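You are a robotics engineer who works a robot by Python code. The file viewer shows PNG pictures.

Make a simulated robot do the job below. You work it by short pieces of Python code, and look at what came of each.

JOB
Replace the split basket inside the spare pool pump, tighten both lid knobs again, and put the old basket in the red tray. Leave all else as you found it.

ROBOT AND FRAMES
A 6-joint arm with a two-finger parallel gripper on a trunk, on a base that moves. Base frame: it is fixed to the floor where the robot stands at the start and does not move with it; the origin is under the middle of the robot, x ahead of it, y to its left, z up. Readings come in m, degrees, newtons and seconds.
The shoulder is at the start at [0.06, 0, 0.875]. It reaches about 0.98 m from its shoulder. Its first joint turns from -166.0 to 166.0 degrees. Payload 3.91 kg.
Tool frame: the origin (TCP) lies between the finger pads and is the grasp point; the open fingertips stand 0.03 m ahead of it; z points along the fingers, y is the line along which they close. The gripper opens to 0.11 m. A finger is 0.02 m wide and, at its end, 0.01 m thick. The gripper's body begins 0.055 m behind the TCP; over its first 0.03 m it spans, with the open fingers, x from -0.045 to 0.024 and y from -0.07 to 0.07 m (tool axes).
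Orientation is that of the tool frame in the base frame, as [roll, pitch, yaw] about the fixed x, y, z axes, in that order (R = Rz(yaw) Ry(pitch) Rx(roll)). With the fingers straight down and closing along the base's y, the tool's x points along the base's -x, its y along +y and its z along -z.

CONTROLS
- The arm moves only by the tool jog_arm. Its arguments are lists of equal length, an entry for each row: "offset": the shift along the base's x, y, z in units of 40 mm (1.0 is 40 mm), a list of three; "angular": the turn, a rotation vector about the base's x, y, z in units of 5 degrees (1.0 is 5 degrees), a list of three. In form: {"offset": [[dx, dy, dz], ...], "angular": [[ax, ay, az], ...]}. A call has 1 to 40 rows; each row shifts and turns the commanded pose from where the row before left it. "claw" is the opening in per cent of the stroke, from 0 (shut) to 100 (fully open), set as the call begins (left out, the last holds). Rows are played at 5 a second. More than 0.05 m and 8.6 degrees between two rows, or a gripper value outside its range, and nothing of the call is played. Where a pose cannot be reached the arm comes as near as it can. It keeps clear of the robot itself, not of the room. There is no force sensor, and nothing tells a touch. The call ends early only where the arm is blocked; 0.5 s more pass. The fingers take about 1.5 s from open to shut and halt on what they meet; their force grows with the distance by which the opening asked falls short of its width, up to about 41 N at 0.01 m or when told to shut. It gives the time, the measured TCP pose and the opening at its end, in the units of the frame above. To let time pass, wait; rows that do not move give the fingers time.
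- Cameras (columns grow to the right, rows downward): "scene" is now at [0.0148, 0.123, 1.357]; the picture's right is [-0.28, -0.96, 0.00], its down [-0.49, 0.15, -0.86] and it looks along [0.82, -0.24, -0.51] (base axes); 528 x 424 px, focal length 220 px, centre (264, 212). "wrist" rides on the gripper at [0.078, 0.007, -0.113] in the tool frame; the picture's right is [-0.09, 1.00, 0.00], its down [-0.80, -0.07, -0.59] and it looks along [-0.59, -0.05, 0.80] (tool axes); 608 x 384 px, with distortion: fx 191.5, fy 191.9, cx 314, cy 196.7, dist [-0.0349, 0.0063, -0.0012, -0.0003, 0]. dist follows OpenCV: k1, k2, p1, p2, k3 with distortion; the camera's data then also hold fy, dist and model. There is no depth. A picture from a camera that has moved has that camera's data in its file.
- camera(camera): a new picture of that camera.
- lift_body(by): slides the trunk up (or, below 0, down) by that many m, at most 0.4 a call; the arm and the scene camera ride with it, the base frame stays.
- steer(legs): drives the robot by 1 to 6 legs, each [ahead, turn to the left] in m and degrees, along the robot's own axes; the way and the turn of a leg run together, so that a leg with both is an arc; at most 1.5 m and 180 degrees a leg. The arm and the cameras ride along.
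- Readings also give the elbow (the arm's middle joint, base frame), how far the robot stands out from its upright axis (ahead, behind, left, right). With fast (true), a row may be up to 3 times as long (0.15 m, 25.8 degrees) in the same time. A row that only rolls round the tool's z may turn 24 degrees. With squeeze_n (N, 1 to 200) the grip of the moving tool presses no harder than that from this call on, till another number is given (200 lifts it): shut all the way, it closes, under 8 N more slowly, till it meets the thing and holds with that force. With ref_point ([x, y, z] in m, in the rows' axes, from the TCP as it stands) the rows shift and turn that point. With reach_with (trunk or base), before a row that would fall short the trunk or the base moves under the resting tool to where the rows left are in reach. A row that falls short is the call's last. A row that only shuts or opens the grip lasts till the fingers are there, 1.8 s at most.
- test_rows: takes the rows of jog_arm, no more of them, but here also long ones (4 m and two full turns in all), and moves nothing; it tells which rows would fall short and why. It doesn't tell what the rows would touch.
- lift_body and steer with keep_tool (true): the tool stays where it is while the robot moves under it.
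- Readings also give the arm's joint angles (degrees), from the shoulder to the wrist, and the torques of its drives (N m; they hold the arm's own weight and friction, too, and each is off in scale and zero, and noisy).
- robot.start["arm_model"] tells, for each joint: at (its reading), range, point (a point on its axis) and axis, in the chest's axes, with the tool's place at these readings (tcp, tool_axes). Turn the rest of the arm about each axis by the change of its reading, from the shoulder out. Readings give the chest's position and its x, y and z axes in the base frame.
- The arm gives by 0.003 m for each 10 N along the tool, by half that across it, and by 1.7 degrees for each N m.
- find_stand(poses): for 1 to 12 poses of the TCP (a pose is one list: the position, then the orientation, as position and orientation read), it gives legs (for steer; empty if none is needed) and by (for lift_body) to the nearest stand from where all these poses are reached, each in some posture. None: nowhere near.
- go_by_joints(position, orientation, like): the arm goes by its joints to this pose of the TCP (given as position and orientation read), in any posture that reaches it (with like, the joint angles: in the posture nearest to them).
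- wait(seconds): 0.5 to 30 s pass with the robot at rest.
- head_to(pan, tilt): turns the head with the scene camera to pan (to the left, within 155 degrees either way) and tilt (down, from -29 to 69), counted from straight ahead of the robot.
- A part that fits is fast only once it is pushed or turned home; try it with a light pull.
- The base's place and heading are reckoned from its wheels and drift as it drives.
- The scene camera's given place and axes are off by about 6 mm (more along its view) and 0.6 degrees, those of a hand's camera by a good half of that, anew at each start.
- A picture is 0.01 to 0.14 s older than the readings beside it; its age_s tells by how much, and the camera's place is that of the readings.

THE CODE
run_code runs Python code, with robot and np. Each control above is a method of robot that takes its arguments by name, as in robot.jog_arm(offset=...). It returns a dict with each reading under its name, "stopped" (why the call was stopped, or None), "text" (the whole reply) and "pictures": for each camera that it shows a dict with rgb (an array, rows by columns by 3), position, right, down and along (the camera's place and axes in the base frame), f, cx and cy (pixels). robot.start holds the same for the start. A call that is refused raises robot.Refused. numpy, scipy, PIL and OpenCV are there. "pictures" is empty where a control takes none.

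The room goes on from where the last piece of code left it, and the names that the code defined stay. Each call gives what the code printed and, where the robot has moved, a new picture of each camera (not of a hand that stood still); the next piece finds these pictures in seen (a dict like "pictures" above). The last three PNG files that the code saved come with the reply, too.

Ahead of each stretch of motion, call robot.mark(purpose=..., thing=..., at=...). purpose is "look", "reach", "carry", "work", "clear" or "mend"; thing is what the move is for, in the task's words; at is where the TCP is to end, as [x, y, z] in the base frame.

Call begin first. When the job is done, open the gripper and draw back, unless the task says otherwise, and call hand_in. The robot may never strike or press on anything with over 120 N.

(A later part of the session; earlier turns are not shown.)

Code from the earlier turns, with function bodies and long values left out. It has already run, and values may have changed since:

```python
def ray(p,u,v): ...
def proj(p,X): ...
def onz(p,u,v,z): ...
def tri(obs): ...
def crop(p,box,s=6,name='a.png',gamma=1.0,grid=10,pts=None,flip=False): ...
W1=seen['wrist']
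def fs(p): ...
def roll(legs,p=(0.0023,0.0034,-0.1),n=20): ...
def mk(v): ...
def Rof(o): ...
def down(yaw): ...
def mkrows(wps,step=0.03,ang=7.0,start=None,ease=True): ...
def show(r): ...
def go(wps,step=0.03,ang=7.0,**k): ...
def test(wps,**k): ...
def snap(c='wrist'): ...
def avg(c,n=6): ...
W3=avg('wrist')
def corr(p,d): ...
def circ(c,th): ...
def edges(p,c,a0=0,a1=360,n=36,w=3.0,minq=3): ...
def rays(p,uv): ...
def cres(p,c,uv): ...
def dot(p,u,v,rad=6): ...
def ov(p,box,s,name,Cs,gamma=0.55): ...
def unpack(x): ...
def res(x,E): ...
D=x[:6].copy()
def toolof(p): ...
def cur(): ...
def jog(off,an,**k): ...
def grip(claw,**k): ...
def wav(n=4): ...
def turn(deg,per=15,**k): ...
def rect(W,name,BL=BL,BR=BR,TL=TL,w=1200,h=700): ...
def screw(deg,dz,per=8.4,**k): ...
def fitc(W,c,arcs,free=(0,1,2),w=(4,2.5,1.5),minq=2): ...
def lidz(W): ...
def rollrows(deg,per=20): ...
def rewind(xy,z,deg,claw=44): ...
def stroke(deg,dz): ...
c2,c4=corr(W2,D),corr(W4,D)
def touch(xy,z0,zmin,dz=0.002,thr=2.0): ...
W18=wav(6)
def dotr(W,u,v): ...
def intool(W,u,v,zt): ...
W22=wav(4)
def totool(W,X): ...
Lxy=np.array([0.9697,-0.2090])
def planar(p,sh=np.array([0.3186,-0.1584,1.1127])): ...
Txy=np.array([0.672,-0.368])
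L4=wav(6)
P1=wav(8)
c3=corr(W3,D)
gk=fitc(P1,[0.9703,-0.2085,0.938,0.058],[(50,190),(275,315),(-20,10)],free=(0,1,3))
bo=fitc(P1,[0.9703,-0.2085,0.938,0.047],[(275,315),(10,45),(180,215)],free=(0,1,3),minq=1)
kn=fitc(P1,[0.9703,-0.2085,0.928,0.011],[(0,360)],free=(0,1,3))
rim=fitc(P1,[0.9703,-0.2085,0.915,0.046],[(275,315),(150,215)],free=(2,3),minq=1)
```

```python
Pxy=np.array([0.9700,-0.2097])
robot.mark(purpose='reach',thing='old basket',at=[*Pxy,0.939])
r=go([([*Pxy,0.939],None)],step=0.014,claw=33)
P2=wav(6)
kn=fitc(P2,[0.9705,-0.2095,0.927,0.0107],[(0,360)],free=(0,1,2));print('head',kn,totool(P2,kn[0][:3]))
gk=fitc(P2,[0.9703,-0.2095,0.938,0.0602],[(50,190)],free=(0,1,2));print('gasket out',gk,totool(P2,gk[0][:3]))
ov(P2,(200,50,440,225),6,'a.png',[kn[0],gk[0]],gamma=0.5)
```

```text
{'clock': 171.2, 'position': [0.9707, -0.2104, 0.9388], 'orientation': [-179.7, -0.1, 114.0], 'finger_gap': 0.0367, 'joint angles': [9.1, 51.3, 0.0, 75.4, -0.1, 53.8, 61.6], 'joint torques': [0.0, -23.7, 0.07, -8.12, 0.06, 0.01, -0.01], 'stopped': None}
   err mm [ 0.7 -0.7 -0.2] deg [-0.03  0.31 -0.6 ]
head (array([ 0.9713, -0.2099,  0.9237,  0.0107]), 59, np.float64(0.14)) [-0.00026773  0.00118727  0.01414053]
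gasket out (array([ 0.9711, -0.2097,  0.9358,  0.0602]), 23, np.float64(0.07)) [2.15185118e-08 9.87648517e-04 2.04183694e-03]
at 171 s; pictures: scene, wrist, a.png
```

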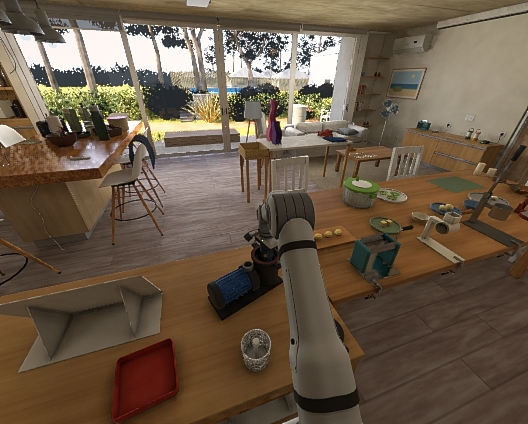

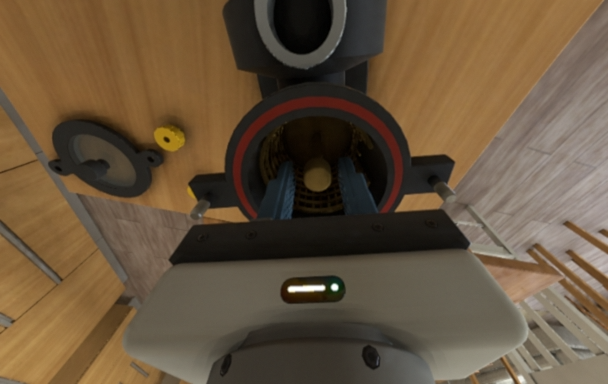

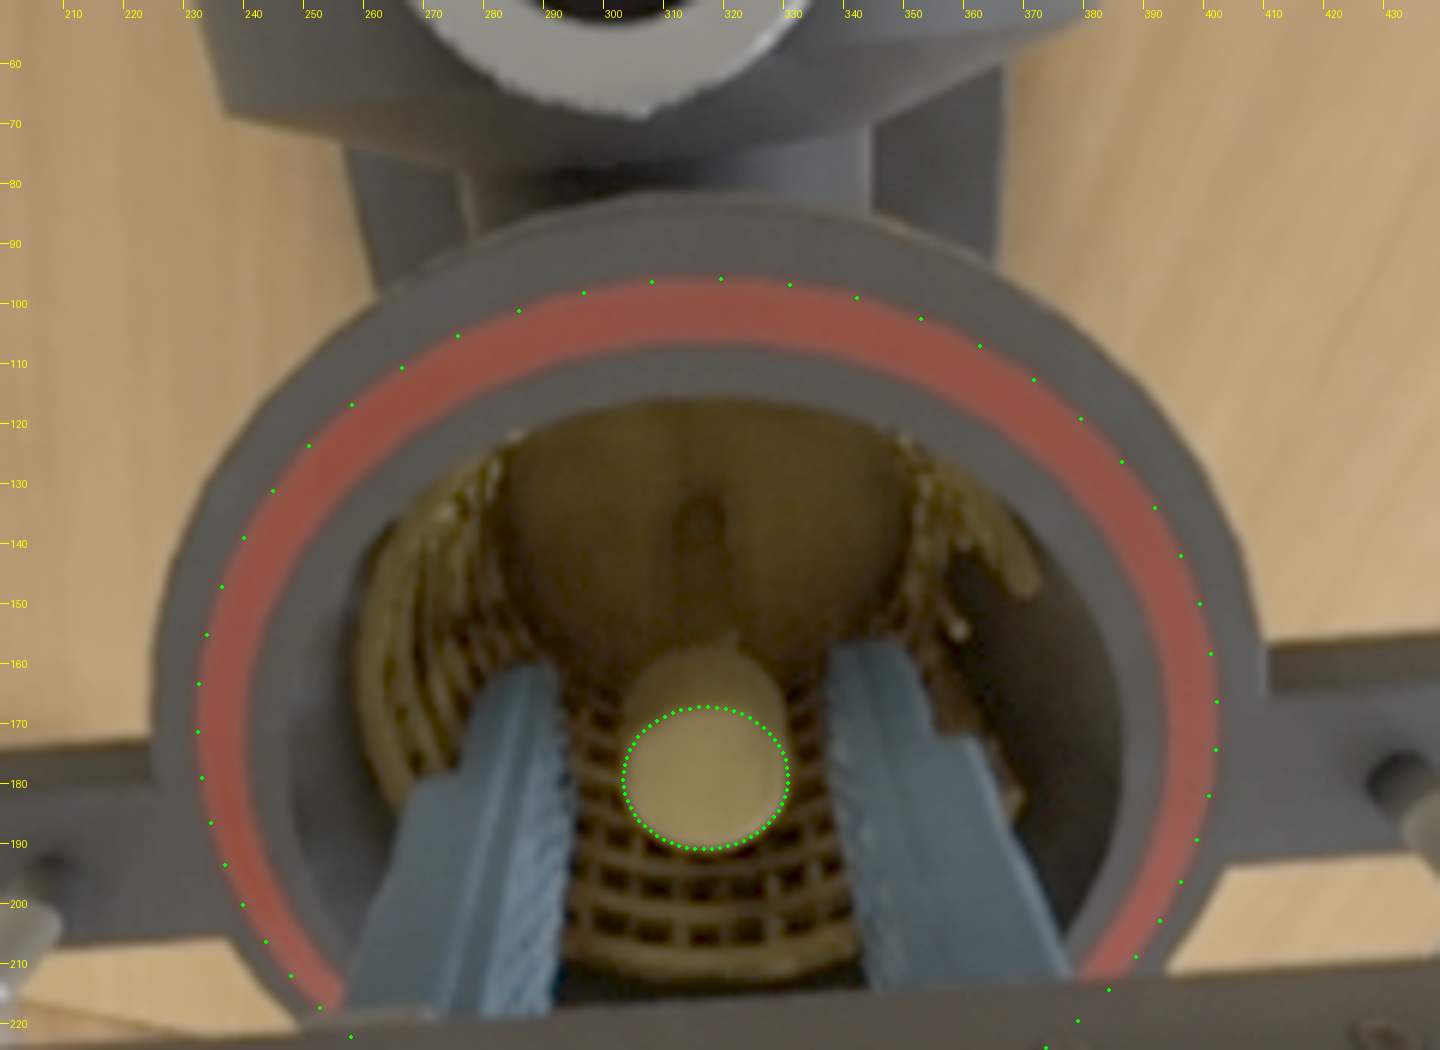

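```python
Pxy=np.array([0.9705,-0.2094])
r=go([([*Pxy,0.936],None)])
r=grip(0)
P3=wav(6)
robot.mark(purpose='carry',thing='old basket',at=[*Pxy,1.09])
r=go([([*Pxy,0.944],None)],step=0.004)
P4=wav(6)
crop(P3,(200,50,440,225),6,'a.png',gamma=0.5);crop(P4,(200,50,440,225),6,'b.png',gamma=0.5)
```

```text
{'clock': 171.8, 'position': [0.9709, -0.2102, 0.935], 'orientation': [-179.7, -0.1, 114.0], 'finger_gap': 0.0367, 'joint angles': [9.1, 51.6, 0.0, 75.3, -0.2, 53.6, 61.6], 'joint torques': [0.27, -23.68, -0.02, -7.79, 0.12, 0.0, -0.05], 'stopped': None}
   err mm [ 0.4 -0.8 -1. ] deg [-0.03  0.31 -0.6 ]
{'clock': 172.6, 'position': [0.9705, -0.2102, 0.935], 'orientation': [-179.8, 0.0, 114.1], 'finger_gap': 0.0202, 'joint angles': [9.1, 51.4, 0.0, 75.6, -0.2, 53.1, 61.7], 'joint torques': [0.01, -23.0, 0.01, -8.05, 0.12, 0.05, -0.03], 'stopped': None}
   err mm [ 0.  -0.8 -1. ] deg [-0.08  0.18 -0.5 ]
{'clock': 173.9, 'position': [0.9722, -0.2092, 0.9438], 'orientation': [-179.7, -0.1, 114.1], 'finger_gap': 0.0202, 'joint angles': [9.0, 50.9, 0.0, 75.2, -0.2, 54.1, 61.8], 'joint torques': [0.51, -24.19, 0.08, -8.49, 0.12, 0.12, -0.06], 'stopped': None}
   err mm [ 1.7  0.2 -0.2] deg [-0.03  0.31 -0.5 ]
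at 174 s; pictures: scene, wrist, a.png, b.png
```

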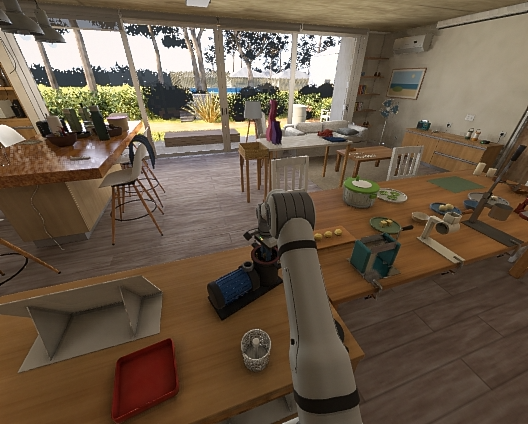

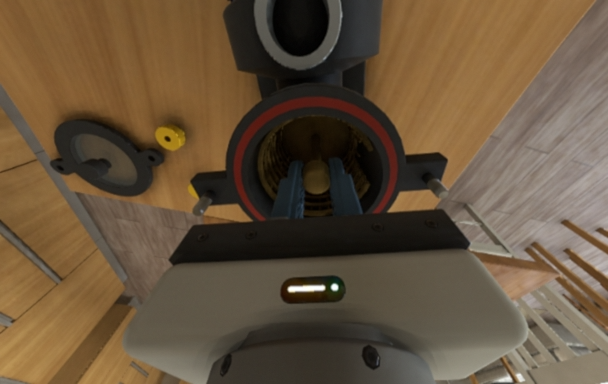

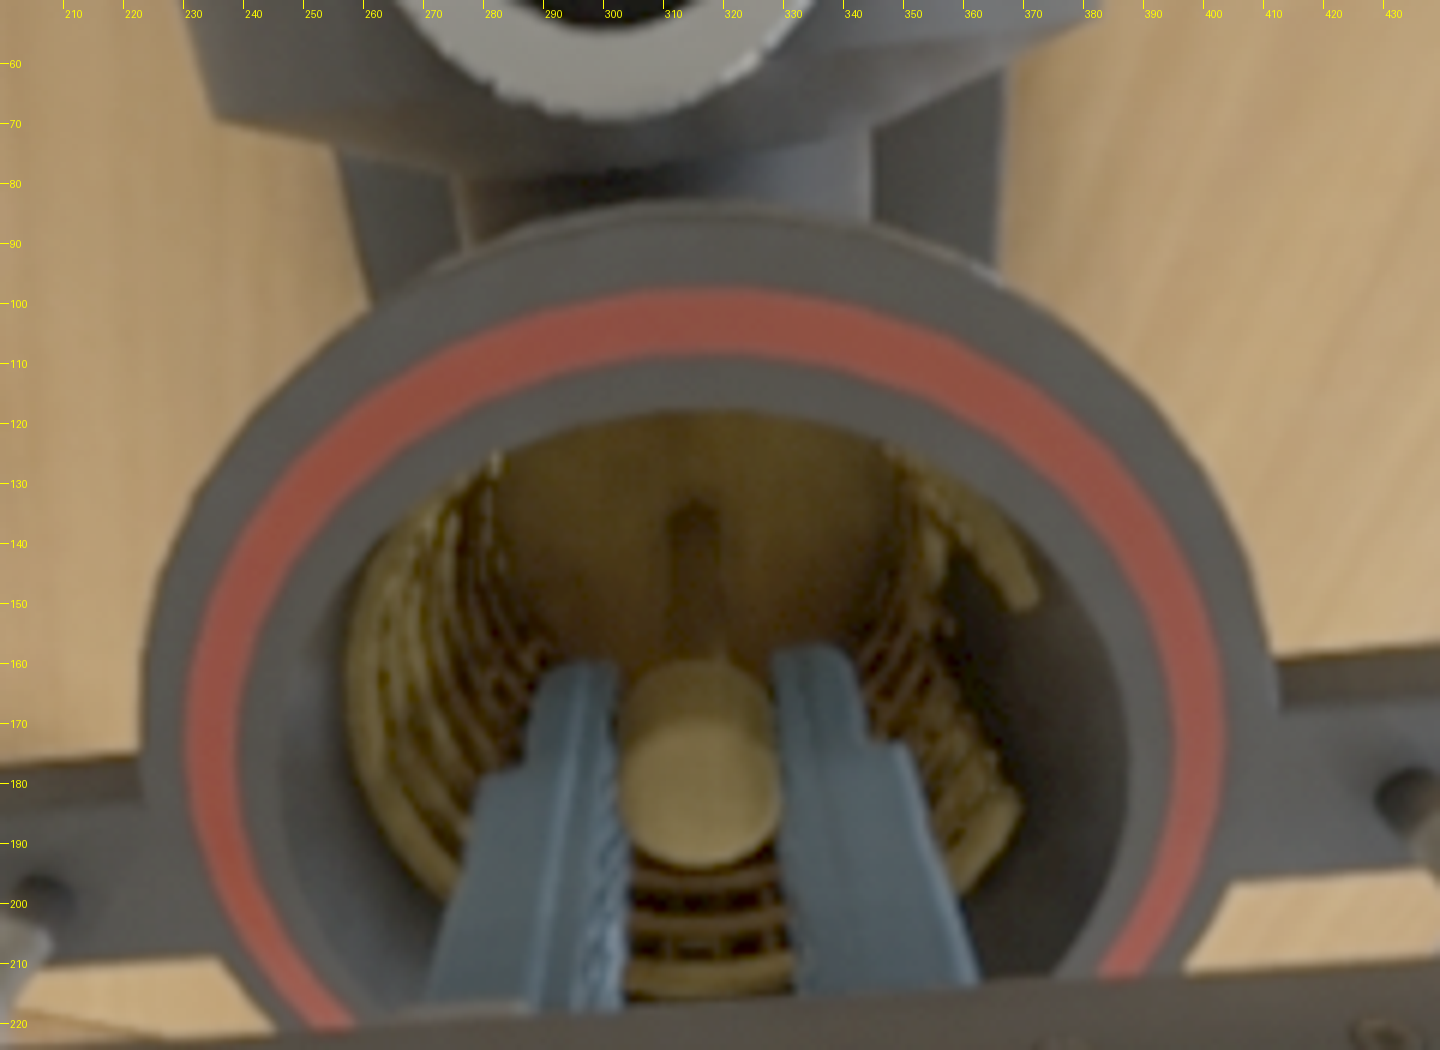

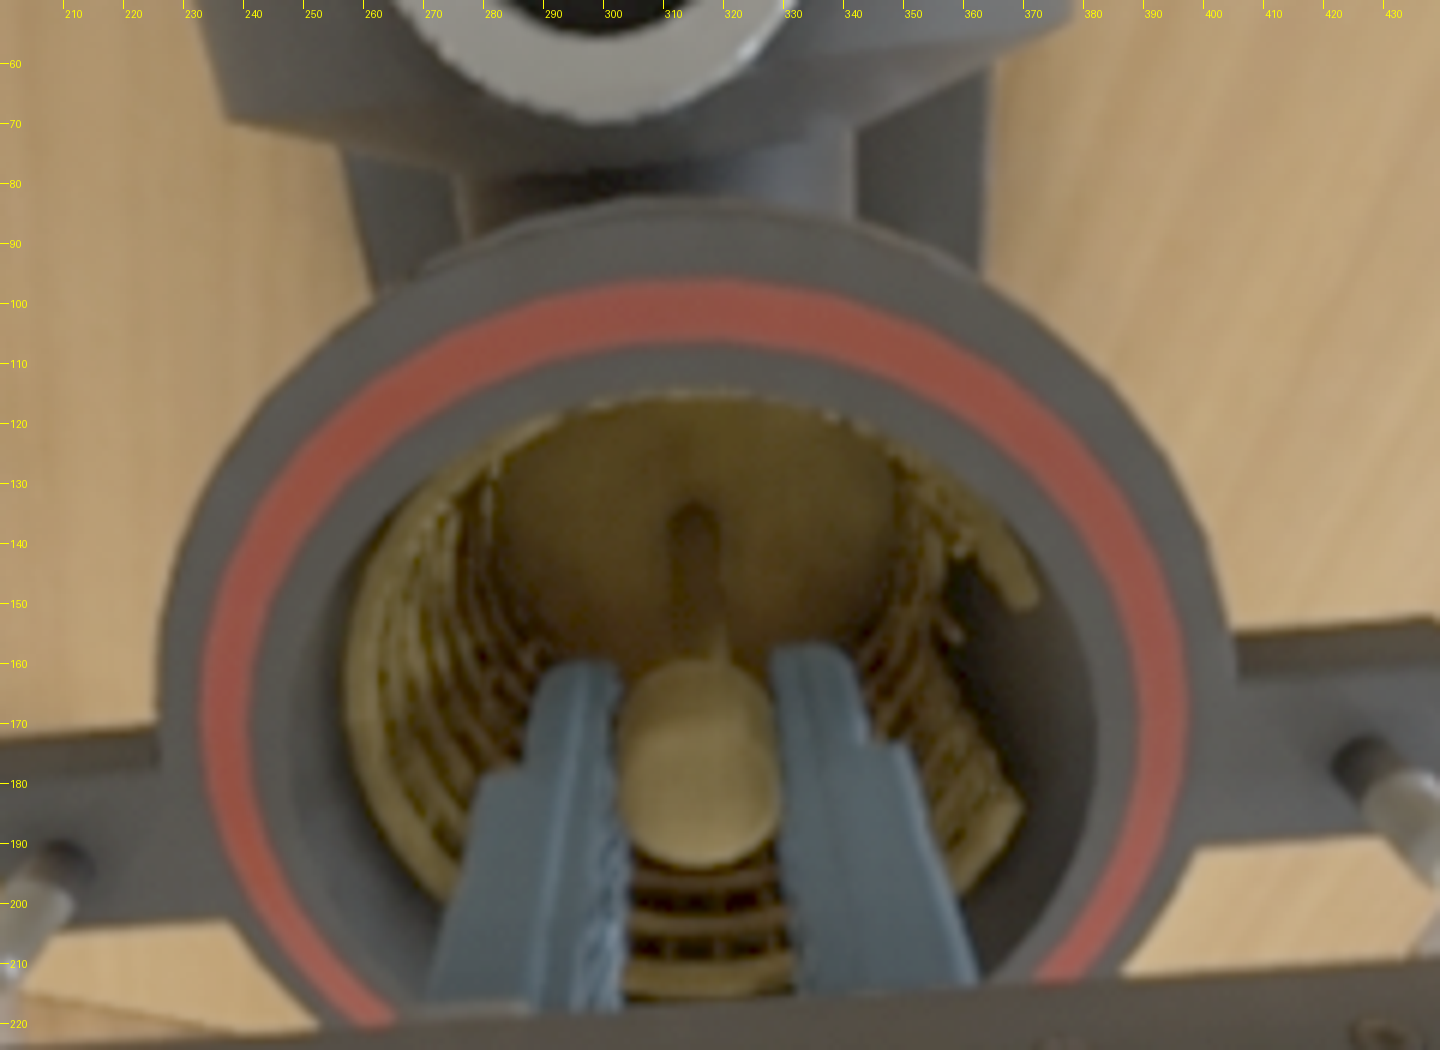

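```python
cs=np.array([onz(c2,u,v,0.808) for u,v in [(400,34),(477,14),(462,93),(399.5,108)]]);print(cs.round(3),cs.mean(0))
Rxy=cs.mean(0)[:2].round(3)
robot.mark(purpose='carry',thing='old basket',at=[*Rxy,0.89])
r=go([([*Pxy,1.075],None,0.018),([0.94,-0.17,1.10],None),([0.76,0.07,1.085],None),([*Rxy,1.0],None),([*Rxy,0.925],None)],step=0.033)
Q1=wav(6);S8=avg('scene',6)
crop(Q1,(180,30,460,225),5,'a.png',gamma=0.6);crop(S8,(90,290,210,424),8,'b.png',gamma=0.7);crop(S8,(240,230,300,290),14,'c.png',gamma=0.5,grid=5)
```

```text
[[0.597 0.141 0.808]
 [0.56  0.308 0.808]
 [0.72  0.343 0.808]
 [0.76  0.18  0.808]] [0.65926214 0.24301396 0.808     ]
{'clock': 180.1, 'position': [0.6581, 0.2436, 0.9233], 'orientation': [-179.7, 0.0, 114.1], 'finger_gap': 0.0202, 'joint angles': [-45.1, 38.2, 0.0, 105.4, 0.1, 36.6, 115.7], 'joint torques': [0.27, -20.05, 0.0, -6.33, 0.09, -0.05, -0.02], 'stopped': None}
   err mm [-0.9  0.6 -1.7] deg [-0.12  0.27 -0.5 ]
at 180 s; pictures: scene, wrist, a.png, b.png, c.png
```

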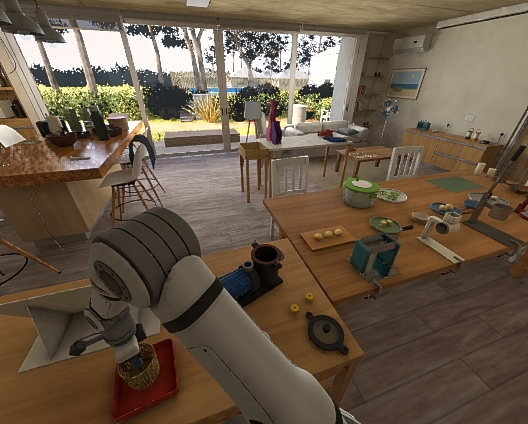

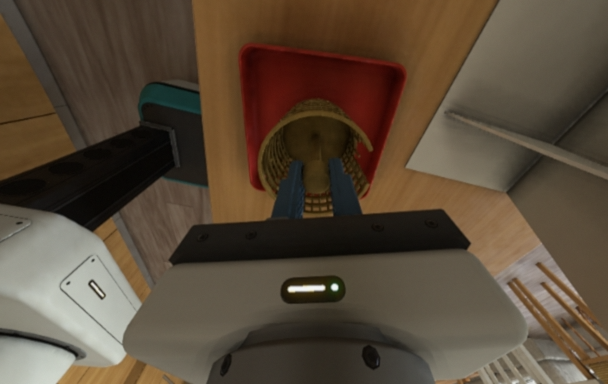

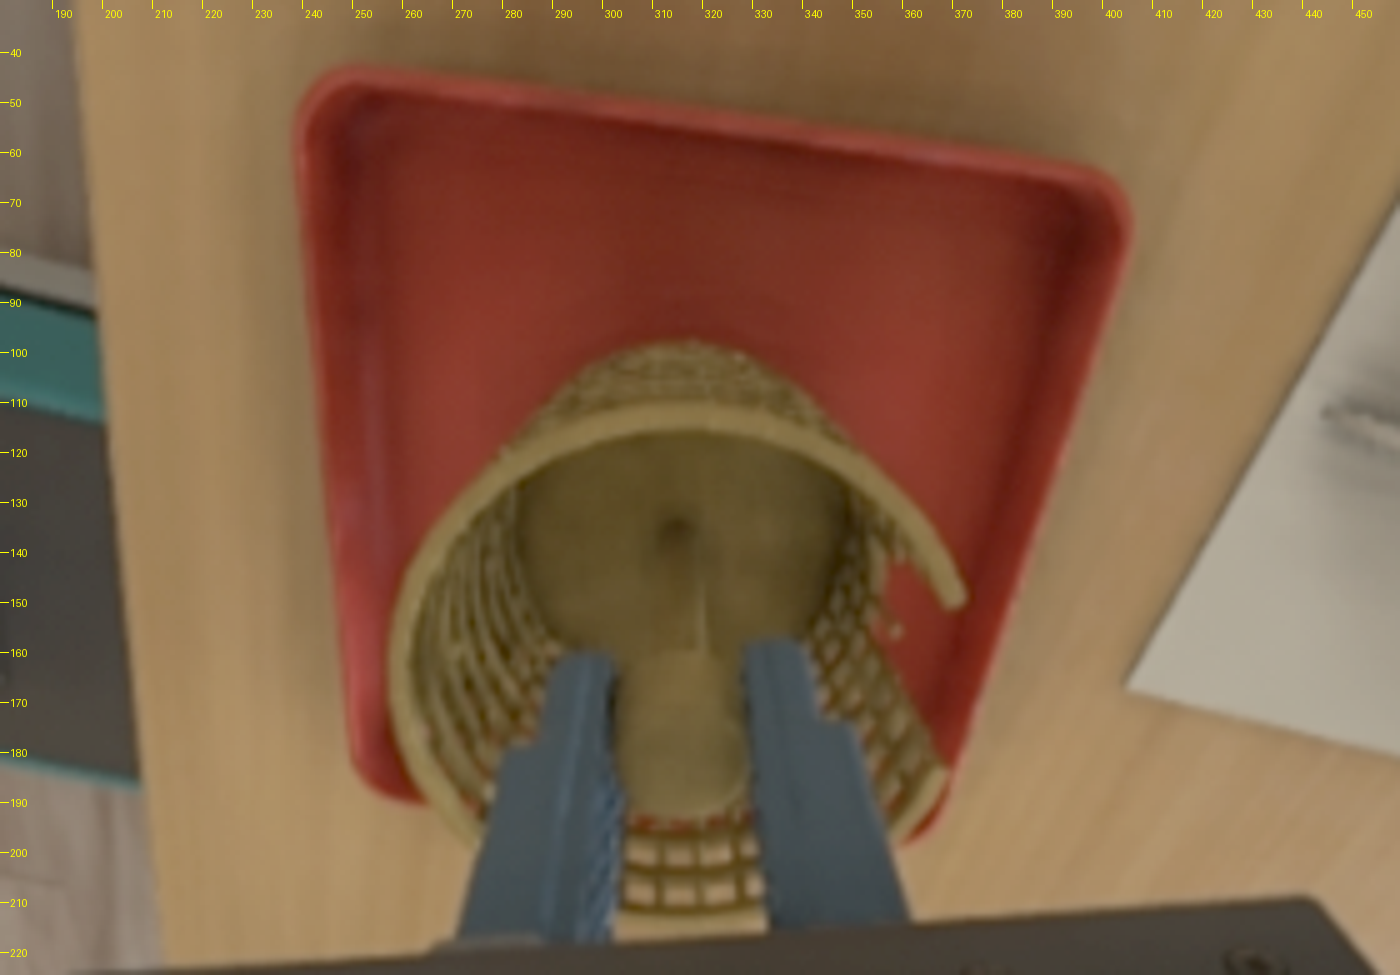

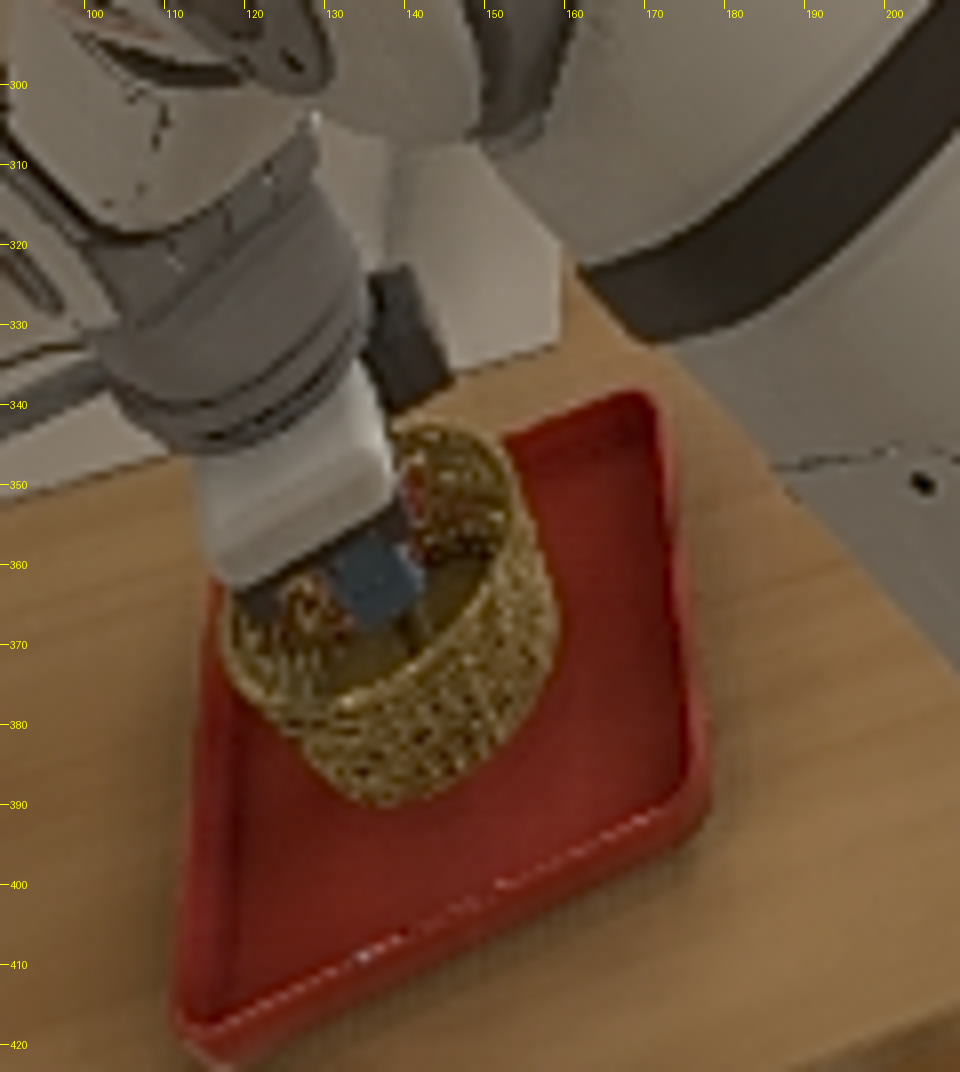

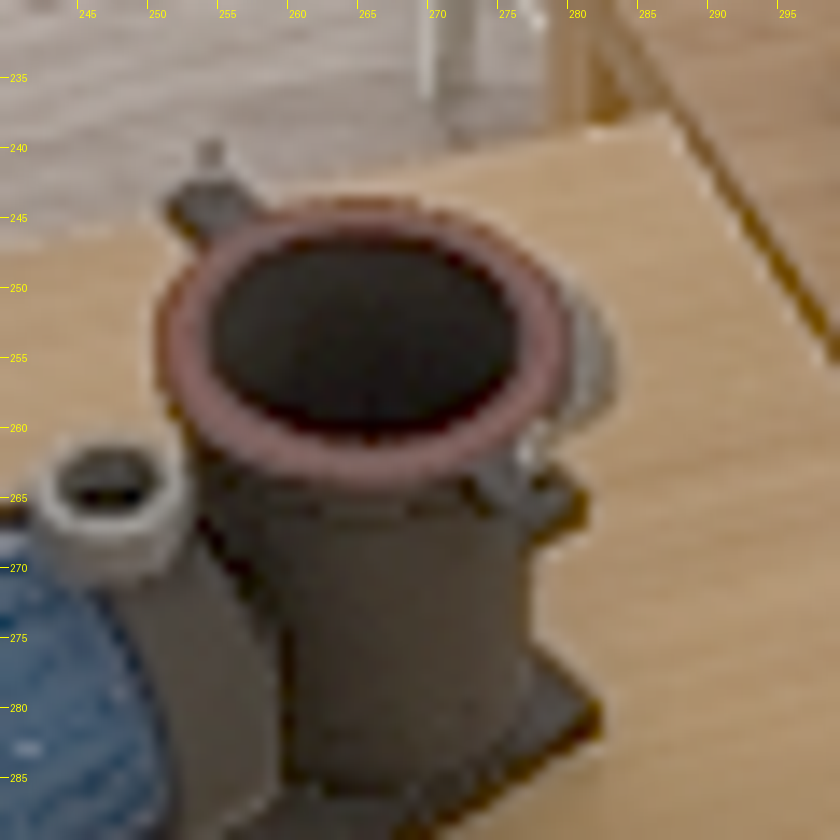

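```python
for zt in (0.09,0.1,0.11,0.12): print(zt,intool(Q1,315,136,zt),intool(Q1,315,97.5,zt))
t,Rr=toolof(corr(Q1,-D))
rim=fitc(Q1,[t[0],t[1],t[2]-0.025,0.046],[(60,250)],free=(0,1,3));print('rim',rim,totool(Q1,rim[0][:3]))
r=go([([*Rxy,0.902],None)],step=0.012)
```

```text
0.09 [0.0086 0.0006 0.09  ] [0.046  0.0038 0.09  ]
0.1 [0.0053 0.0004 0.1   ] [0.0445 0.0037 0.1   ]
0.11 [1.9e-03 1.0e-04 1.1e-01] [0.043  0.0036 0.11  ]
0.12 [-1.4e-03 -1.0e-04  1.2e-01] [0.0414 0.0035 0.12  ]
rim (array([0.6605, 0.2399, 0.8996, 0.0471]), 19, np.float64(0.43)) [-0.00239625  0.00034021  0.02504558]
{'clock': 180.9, 'position': [0.6584, 0.2436, 0.9008], 'orientation': [-179.8, 0.0, 114.1], 'finger_gap': 0.0202, 'joint angles': [-45.1, 40.6, 0.0, 105.3, 0.1, 34.3, 115.7], 'joint torques': [0.07, -19.86, 0.07, -6.42, 0.1, -0.04, -0.04], 'stopped': None}
   err mm [-0.6  0.6 -1.2] deg [-0.08  0.18 -0.5 ]
at 181 s; pictures: scene, wrist
```

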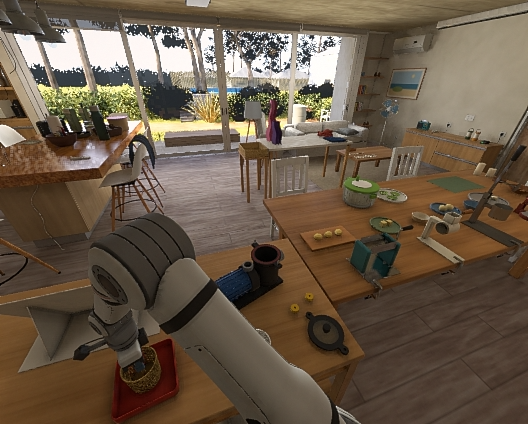

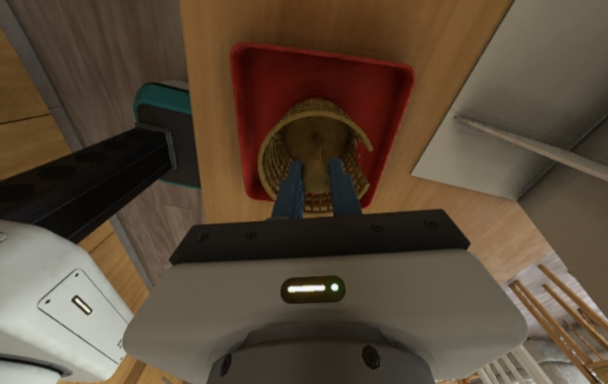

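```python
print(touch(Rxy,0.899,0.884,dz=0.0025,thr=1.0))
```

```text
{'clock': 181.4, 'position': [0.6594, 0.2448, 0.8975], 'orientation': [-179.8, 0.0, 114.1], 'finger_gap': 0.0202, 'joint angles': [-45.1, 41.0, 0.0, 105.3, 0.1, 34.0, 115.7], 'joint torques': [-0.04, -20.01, 0.11, -6.13, 0.1, -0.03, -0.02], 'stopped': None}
   err mm [ 0.4  1.8 -1.5] deg [-0.08  0.18 -0.5 ]
{'clock': 182.0, 'position': [0.6591, 0.2439, 0.8955], 'orientation': [-179.7, 0.0, 114.1], 'finger_gap': 0.0202, 'joint angles': [-45.1, 41.3, 0.0, 105.2, 0.1, 33.7, 115.7], 'joint torques': [-0.05, -20.13, 0.13, -6.33, 0.09, -0.08, -0.04], 'stopped': None}
   err mm [ 0.1  0.9 -1. ] deg [-0.12  0.27 -0.5 ]
{'clock': 182.5, 'position': [0.6581, 0.2433, 0.8949], 'orientation': [-179.8, 0.0, 114.1], 'finger_gap': 0.0202, 'joint angles': [-45.1, 41.4, 0.0, 105.4, 0.1, 33.5, 115.7], 'joint torques': [-0.13, -20.45, 0.04, -5.93, 0.0, 0.03, 0.0], 'stopped': None}
   err mm [-0.9  0.3  0.9] deg [-0.08  0.18 -0.5 ]
{'clock': 182.9, 'position': [0.6579, 0.2433, 0.8947], 'orientation': [-179.9, 0.0, 114.1], 'finger_gap': 0.0202, 'joint angles': [-45.1, 41.5, 0.0, 105.4, 0.0, 33.3, 115.7], 'joint torques': [-0.17, -17.06, -0.01, -5.32, -0.03, -0.21, 0.04], 'stopped': None}
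   err mm [-1.1  0.3  3.2] deg [-0.04  0.09 -0.5 ]
(0.8915000000000002, 2.8000000000000007)
at 183 s; pictures: scene, wrist
```

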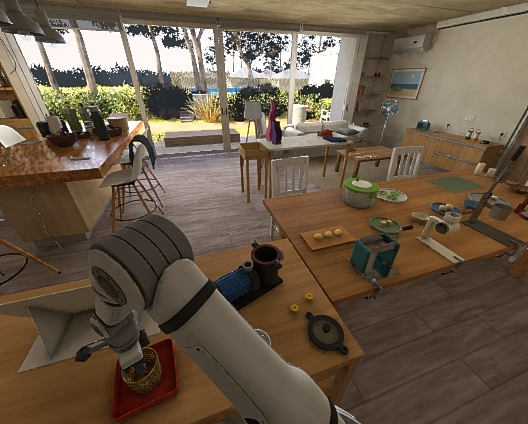

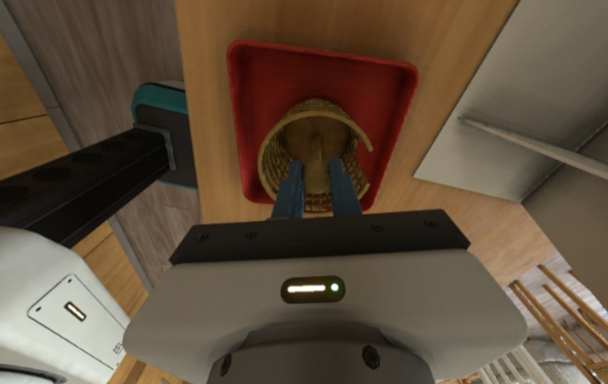

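```python
r=go([([*Rxy,0.8935],None)])
robot.mark(purpose='clear',thing='old basket',at=[*Rxy,0.945])
r=grip(35)
Nxy=onz(c2,295,58.7,0.88)[:2].round(4);print(Nxy)
robot.mark(purpose='reach',thing='new basket',at=[*Nxy,0.935])
r=go([([*Rxy,0.935],None,0.02),([0.657,0.20,0.96],None),([Nxy[0],Nxy[1]+0.04,0.96],None),([*Nxy,0.935],None,0.02)],step=0.033)
N1=wav(6)
kn=fitc(N1,[*Nxy,0.88,0.0107],[(0,360)],free=(0,1,2));print('head',kn,totool(N1,kn[0][:3]))
rim=fitc(N1,[*Nxy,0.866,0.047],[(-10,50),(160,230),(275,315)],free=(0,1,2));print('rim',rim,totool(N1,rim[0][:3]))
ov(N1,(220,70,420,225),7,'a.png',[kn[0],rim[0]],gamma=0.8)
```

```text
{'clock': 183.3, 'position': [0.658, 0.2434, 0.8948], 'orientation': [-179.8, 0.0, 114.1], 'finger_gap': 0.0202, 'joint angles': [-45.1, 41.4, 0.0, 105.4, 0.0, 33.4, 115.7], 'joint torques': [0.14, -19.81, -0.09, -5.73, 0.21, 0.06, -0.06], 'stopped': None}
   err mm [-1.   0.4  1.3] deg [-0.08  0.18 -0.5 ]
{'clock': 184.1, 'position': [0.6595, 0.2433, 0.8933], 'orientation': [-179.8, 0.0, 114.1], 'finger_gap': 0.0384, 'joint angles': [-45.0, 41.5, 0.0, 105.4, 0.0, 33.4, 115.7], 'joint torques': [0.03, -19.56, -0.06, -6.11, 0.1, -0.02, -0.01], 'stopped': None}
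   err mm [ 0.5  0.3 -0.2] deg [-0.08  0.18 -0.5 ]
[ 0.6449 -0.1018]
{'clock': 187.8, 'position': [0.6455, -0.1012, 0.9344], 'orientation': [-179.8, -0.1, 114.1], 'finger_gap': 0.0384, 'joint angles': [-5.3, 20.0, 0.0, 140.4, -0.2, 19.8, 76.2], 'joint torques': [0.03, -11.55, 0.04, -4.29, 0.01, 0.01, 0.03], 'stopped': None}
   err mm [ 0.6  0.6 -0.6] deg [ 0.01  0.22 -0.5 ]
head (array([ 0.6462, -0.1035,  0.8768,  0.0107]), 54, np.float64(0.32)) [-0.00219292  0.00013118  0.05967583]
rim (array([ 0.6448, -0.1   ,  0.8696,  0.047 ]), 26, np.float64(0.11)) [0.00157766 0.00029358 0.06687349]
at 188 s; pictures: scene, wrist, a.png
```

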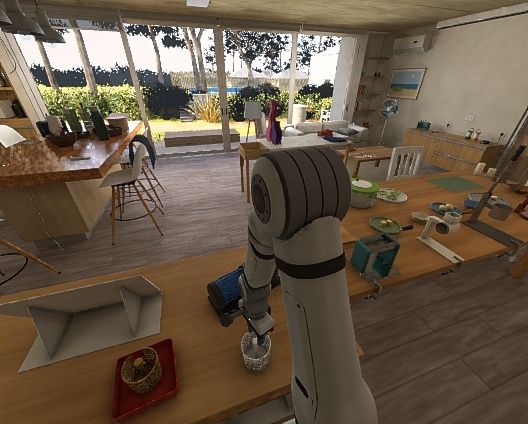

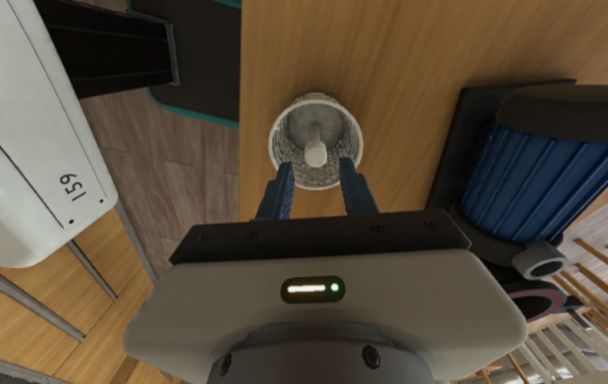

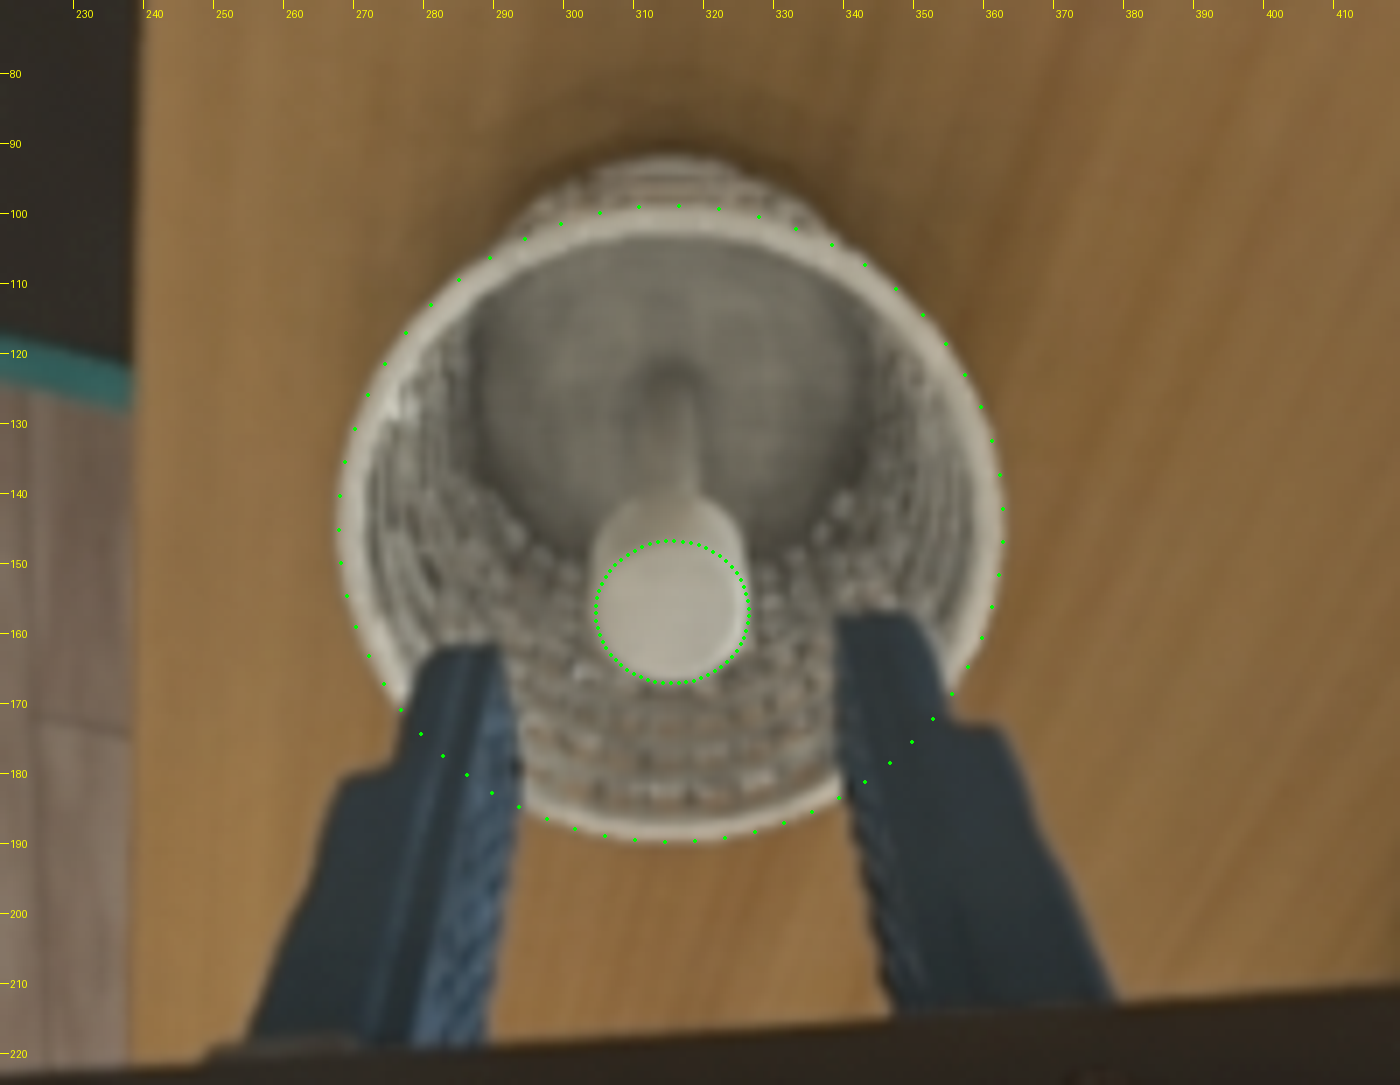

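```python
robot.mark(purpose='reach',thing='new basket',at=[*Nxy,0.891])
r=go([([*Nxy,0.891],None)],step=0.014)
N2=wav(6)
for nm,W in(('new',N2),('old',P3)):
    t,Rr=toolof(corr(W,-D))
    kn=fitc(W,[t[0],t[1],t[2]-0.011,0.0107],[(200,390)],free=(0,1));print(nm,'head',kn,totool(W,kn[0][:3]))
t,Rr=toolof(corr(N2,-D))
rim=fitc(N2,[t[0],t[1],t[2]-0.025,0.048],[(-10,50),(170,230),(80,150)],free=(0,1,2));print('rim',rim,totool(N2,rim[0][:3]))
ov(N2,(200,50,440,225),6,'a.png',[rim[0]],gamma=0.8)
```

```text
{'clock': 189.3, 'position': [0.6447, -0.1021, 0.8917], 'orientation': [-179.8, 0.0, 114.1], 'finger_gap': 0.0384, 'joint angles': [-5.4, 27.5, 0.0, 140.5, -0.5, 12.2, 76.5], 'joint torques': [0.25, -12.92, 0.07, -3.28, 0.04, -0.03, 0.0], 'stopped': None}
   err mm [-0.2 -0.3  0.7] deg [-0.08  0.18 -0.5 ]
new head (array([ 0.645 , -0.1007,  0.8797,  0.0107]), 28, np.float64(0.28)) [ 0.00043436 -0.00023359  0.01098995]
old head (array([ 0.9711, -0.2107,  0.9256,  0.0107]), 31, np.float64(0.22)) [-0.00049467  0.00025117  0.0109752 ]
rim (array([ 0.6453, -0.1012,  0.8636,  0.048 ]), 26, np.float64(0.12)) [-0.0001138  -0.00010748  0.02709068]
at 189 s; pictures: scene, wrist, a.png
```

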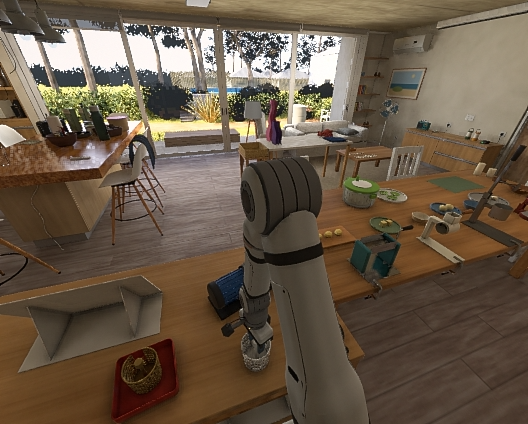

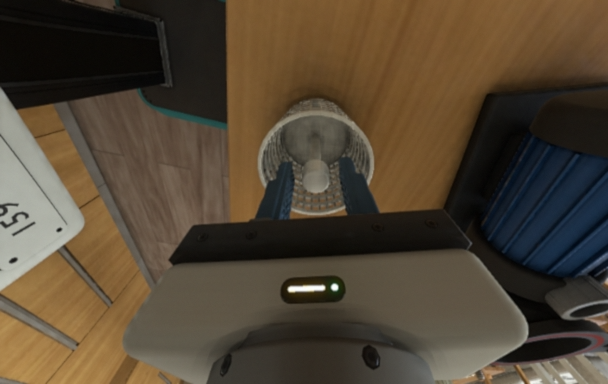

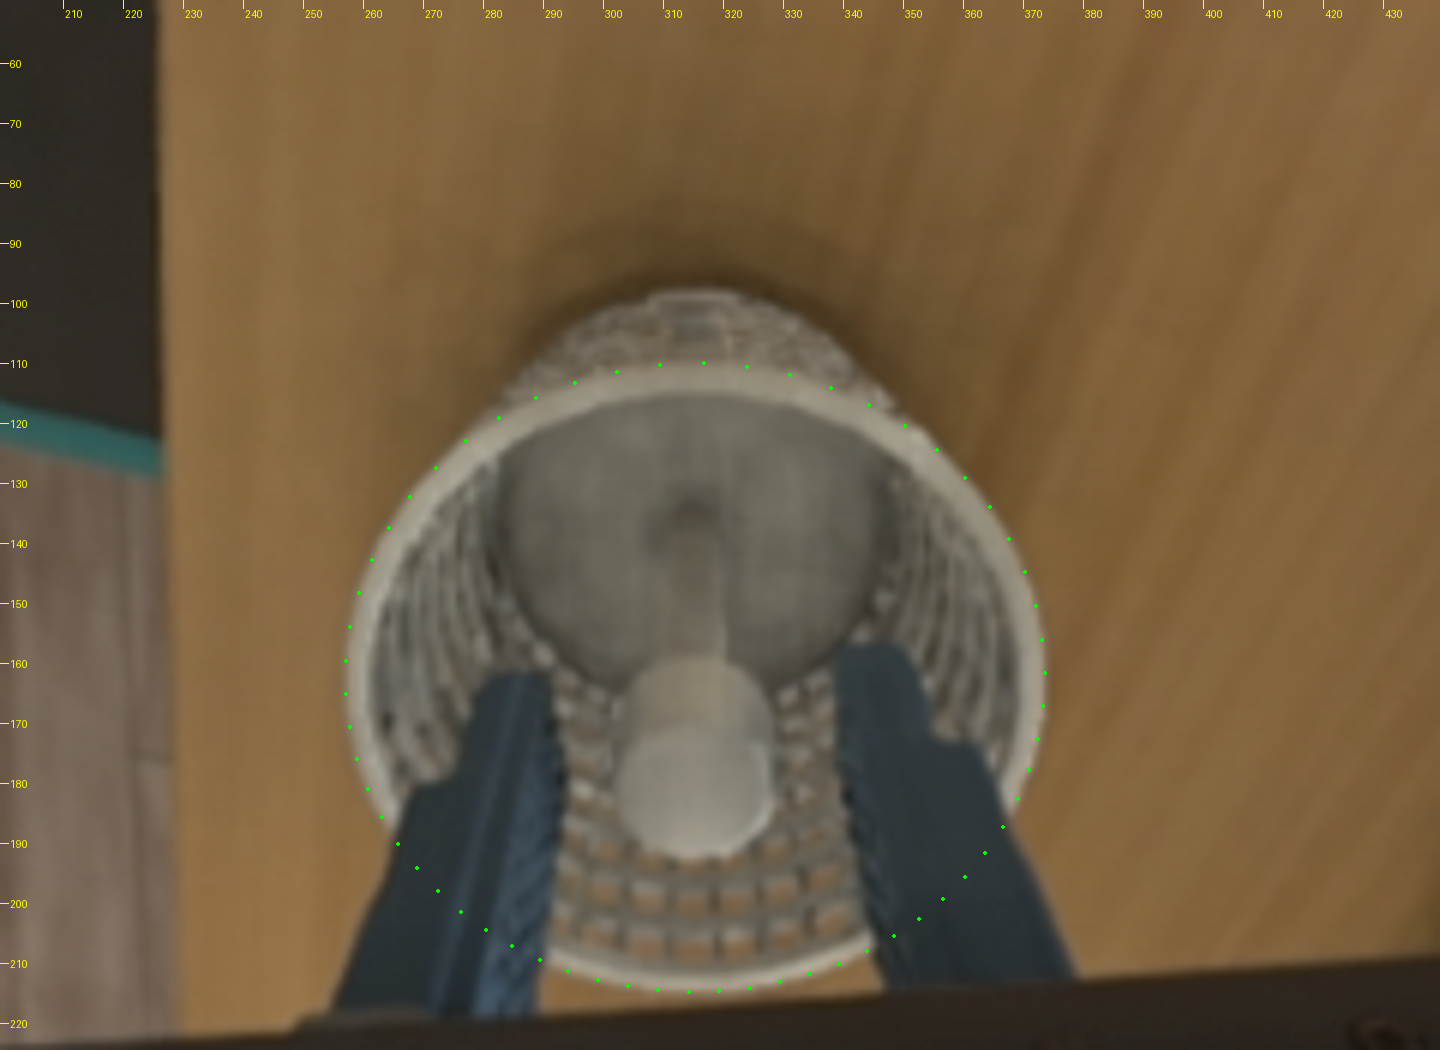

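```python
r=grip(0)
robot.mark(purpose='carry',thing='new basket',at=[*Pxy,0.936])
r=go([([*Nxy,0.92],None,0.015),([0.69,-0.115,1.03],None),([0.79,-0.15,1.095],None),([0.94,-0.20,1.095],None),([*Pxy,1.085],None,0.02),([*Pxy,1.062],None,0.015)],step=0.033)
N3=wav(6)
t,Rr=toolof(corr(N3,-D))
rim=fitc(N3,[t[0],t[1],t[2]-0.027,0.048],[(-10,50),(170,230),(80,150)],free=(0,1,2));print('rim',rim,totool(N3,rim[0][:3]))
gk=fitc(N3,[0.971,-0.2097,0.9365,0.0602],[(80,150)],free=(0,1));print('gasket out',gk,totool(N3,gk[0][:3]))
ov(N3,(230,60,400,225),7,'a.png',[rim[0],gk[0]],gamma=0.6);crop(N3,(230,60,400,225),7,'b.png',gamma=0.6)
```

```text
{'clock': 190.1, 'position': [0.6448, -0.1021, 0.8914], 'orientation': [-179.8, 0.0, 114.1], 'finger_gap': 0.0201, 'joint angles': [-5.4, 27.5, 0.0, 140.5, -0.5, 12.1, 76.5], 'joint torques': [-0.04, -13.53, 0.0, -2.81, 0.11, -0.01, -0.03], 'stopped': None}
   err mm [-0.1 -0.3  0.4] deg [-0.08  0.18 -0.5 ]
{'clock': 194.5, 'position': [0.9719, -0.2093, 1.0624], 'orientation': [-179.8, 0.0, 114.1], 'finger_gap': 0.0201, 'joint angles': [9.0, 43.1, 0.0, 70.3, -0.2, 66.7, 61.7], 'joint torques': [0.24, -22.9, -0.01, -9.17, 0.1, 0.13, -0.04], 'stopped': None}
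   err mm [1.4 0.1 0.4] deg [-0.08  0.18 -0.5 ]
rim (array([ 0.9711, -0.2106,  1.0305,  0.048 ]), 28, np.float64(0.47)) [-0.0013888  -0.00140247  0.03157841]
gasket out (array([ 0.9712, -0.2095,  0.9365,  0.0602]), 11, np.float64(0.03)) [-0.00014979 -0.00055471  0.12557291]
at 195 s; pictures: scene, wrist, a.png, b.png
```

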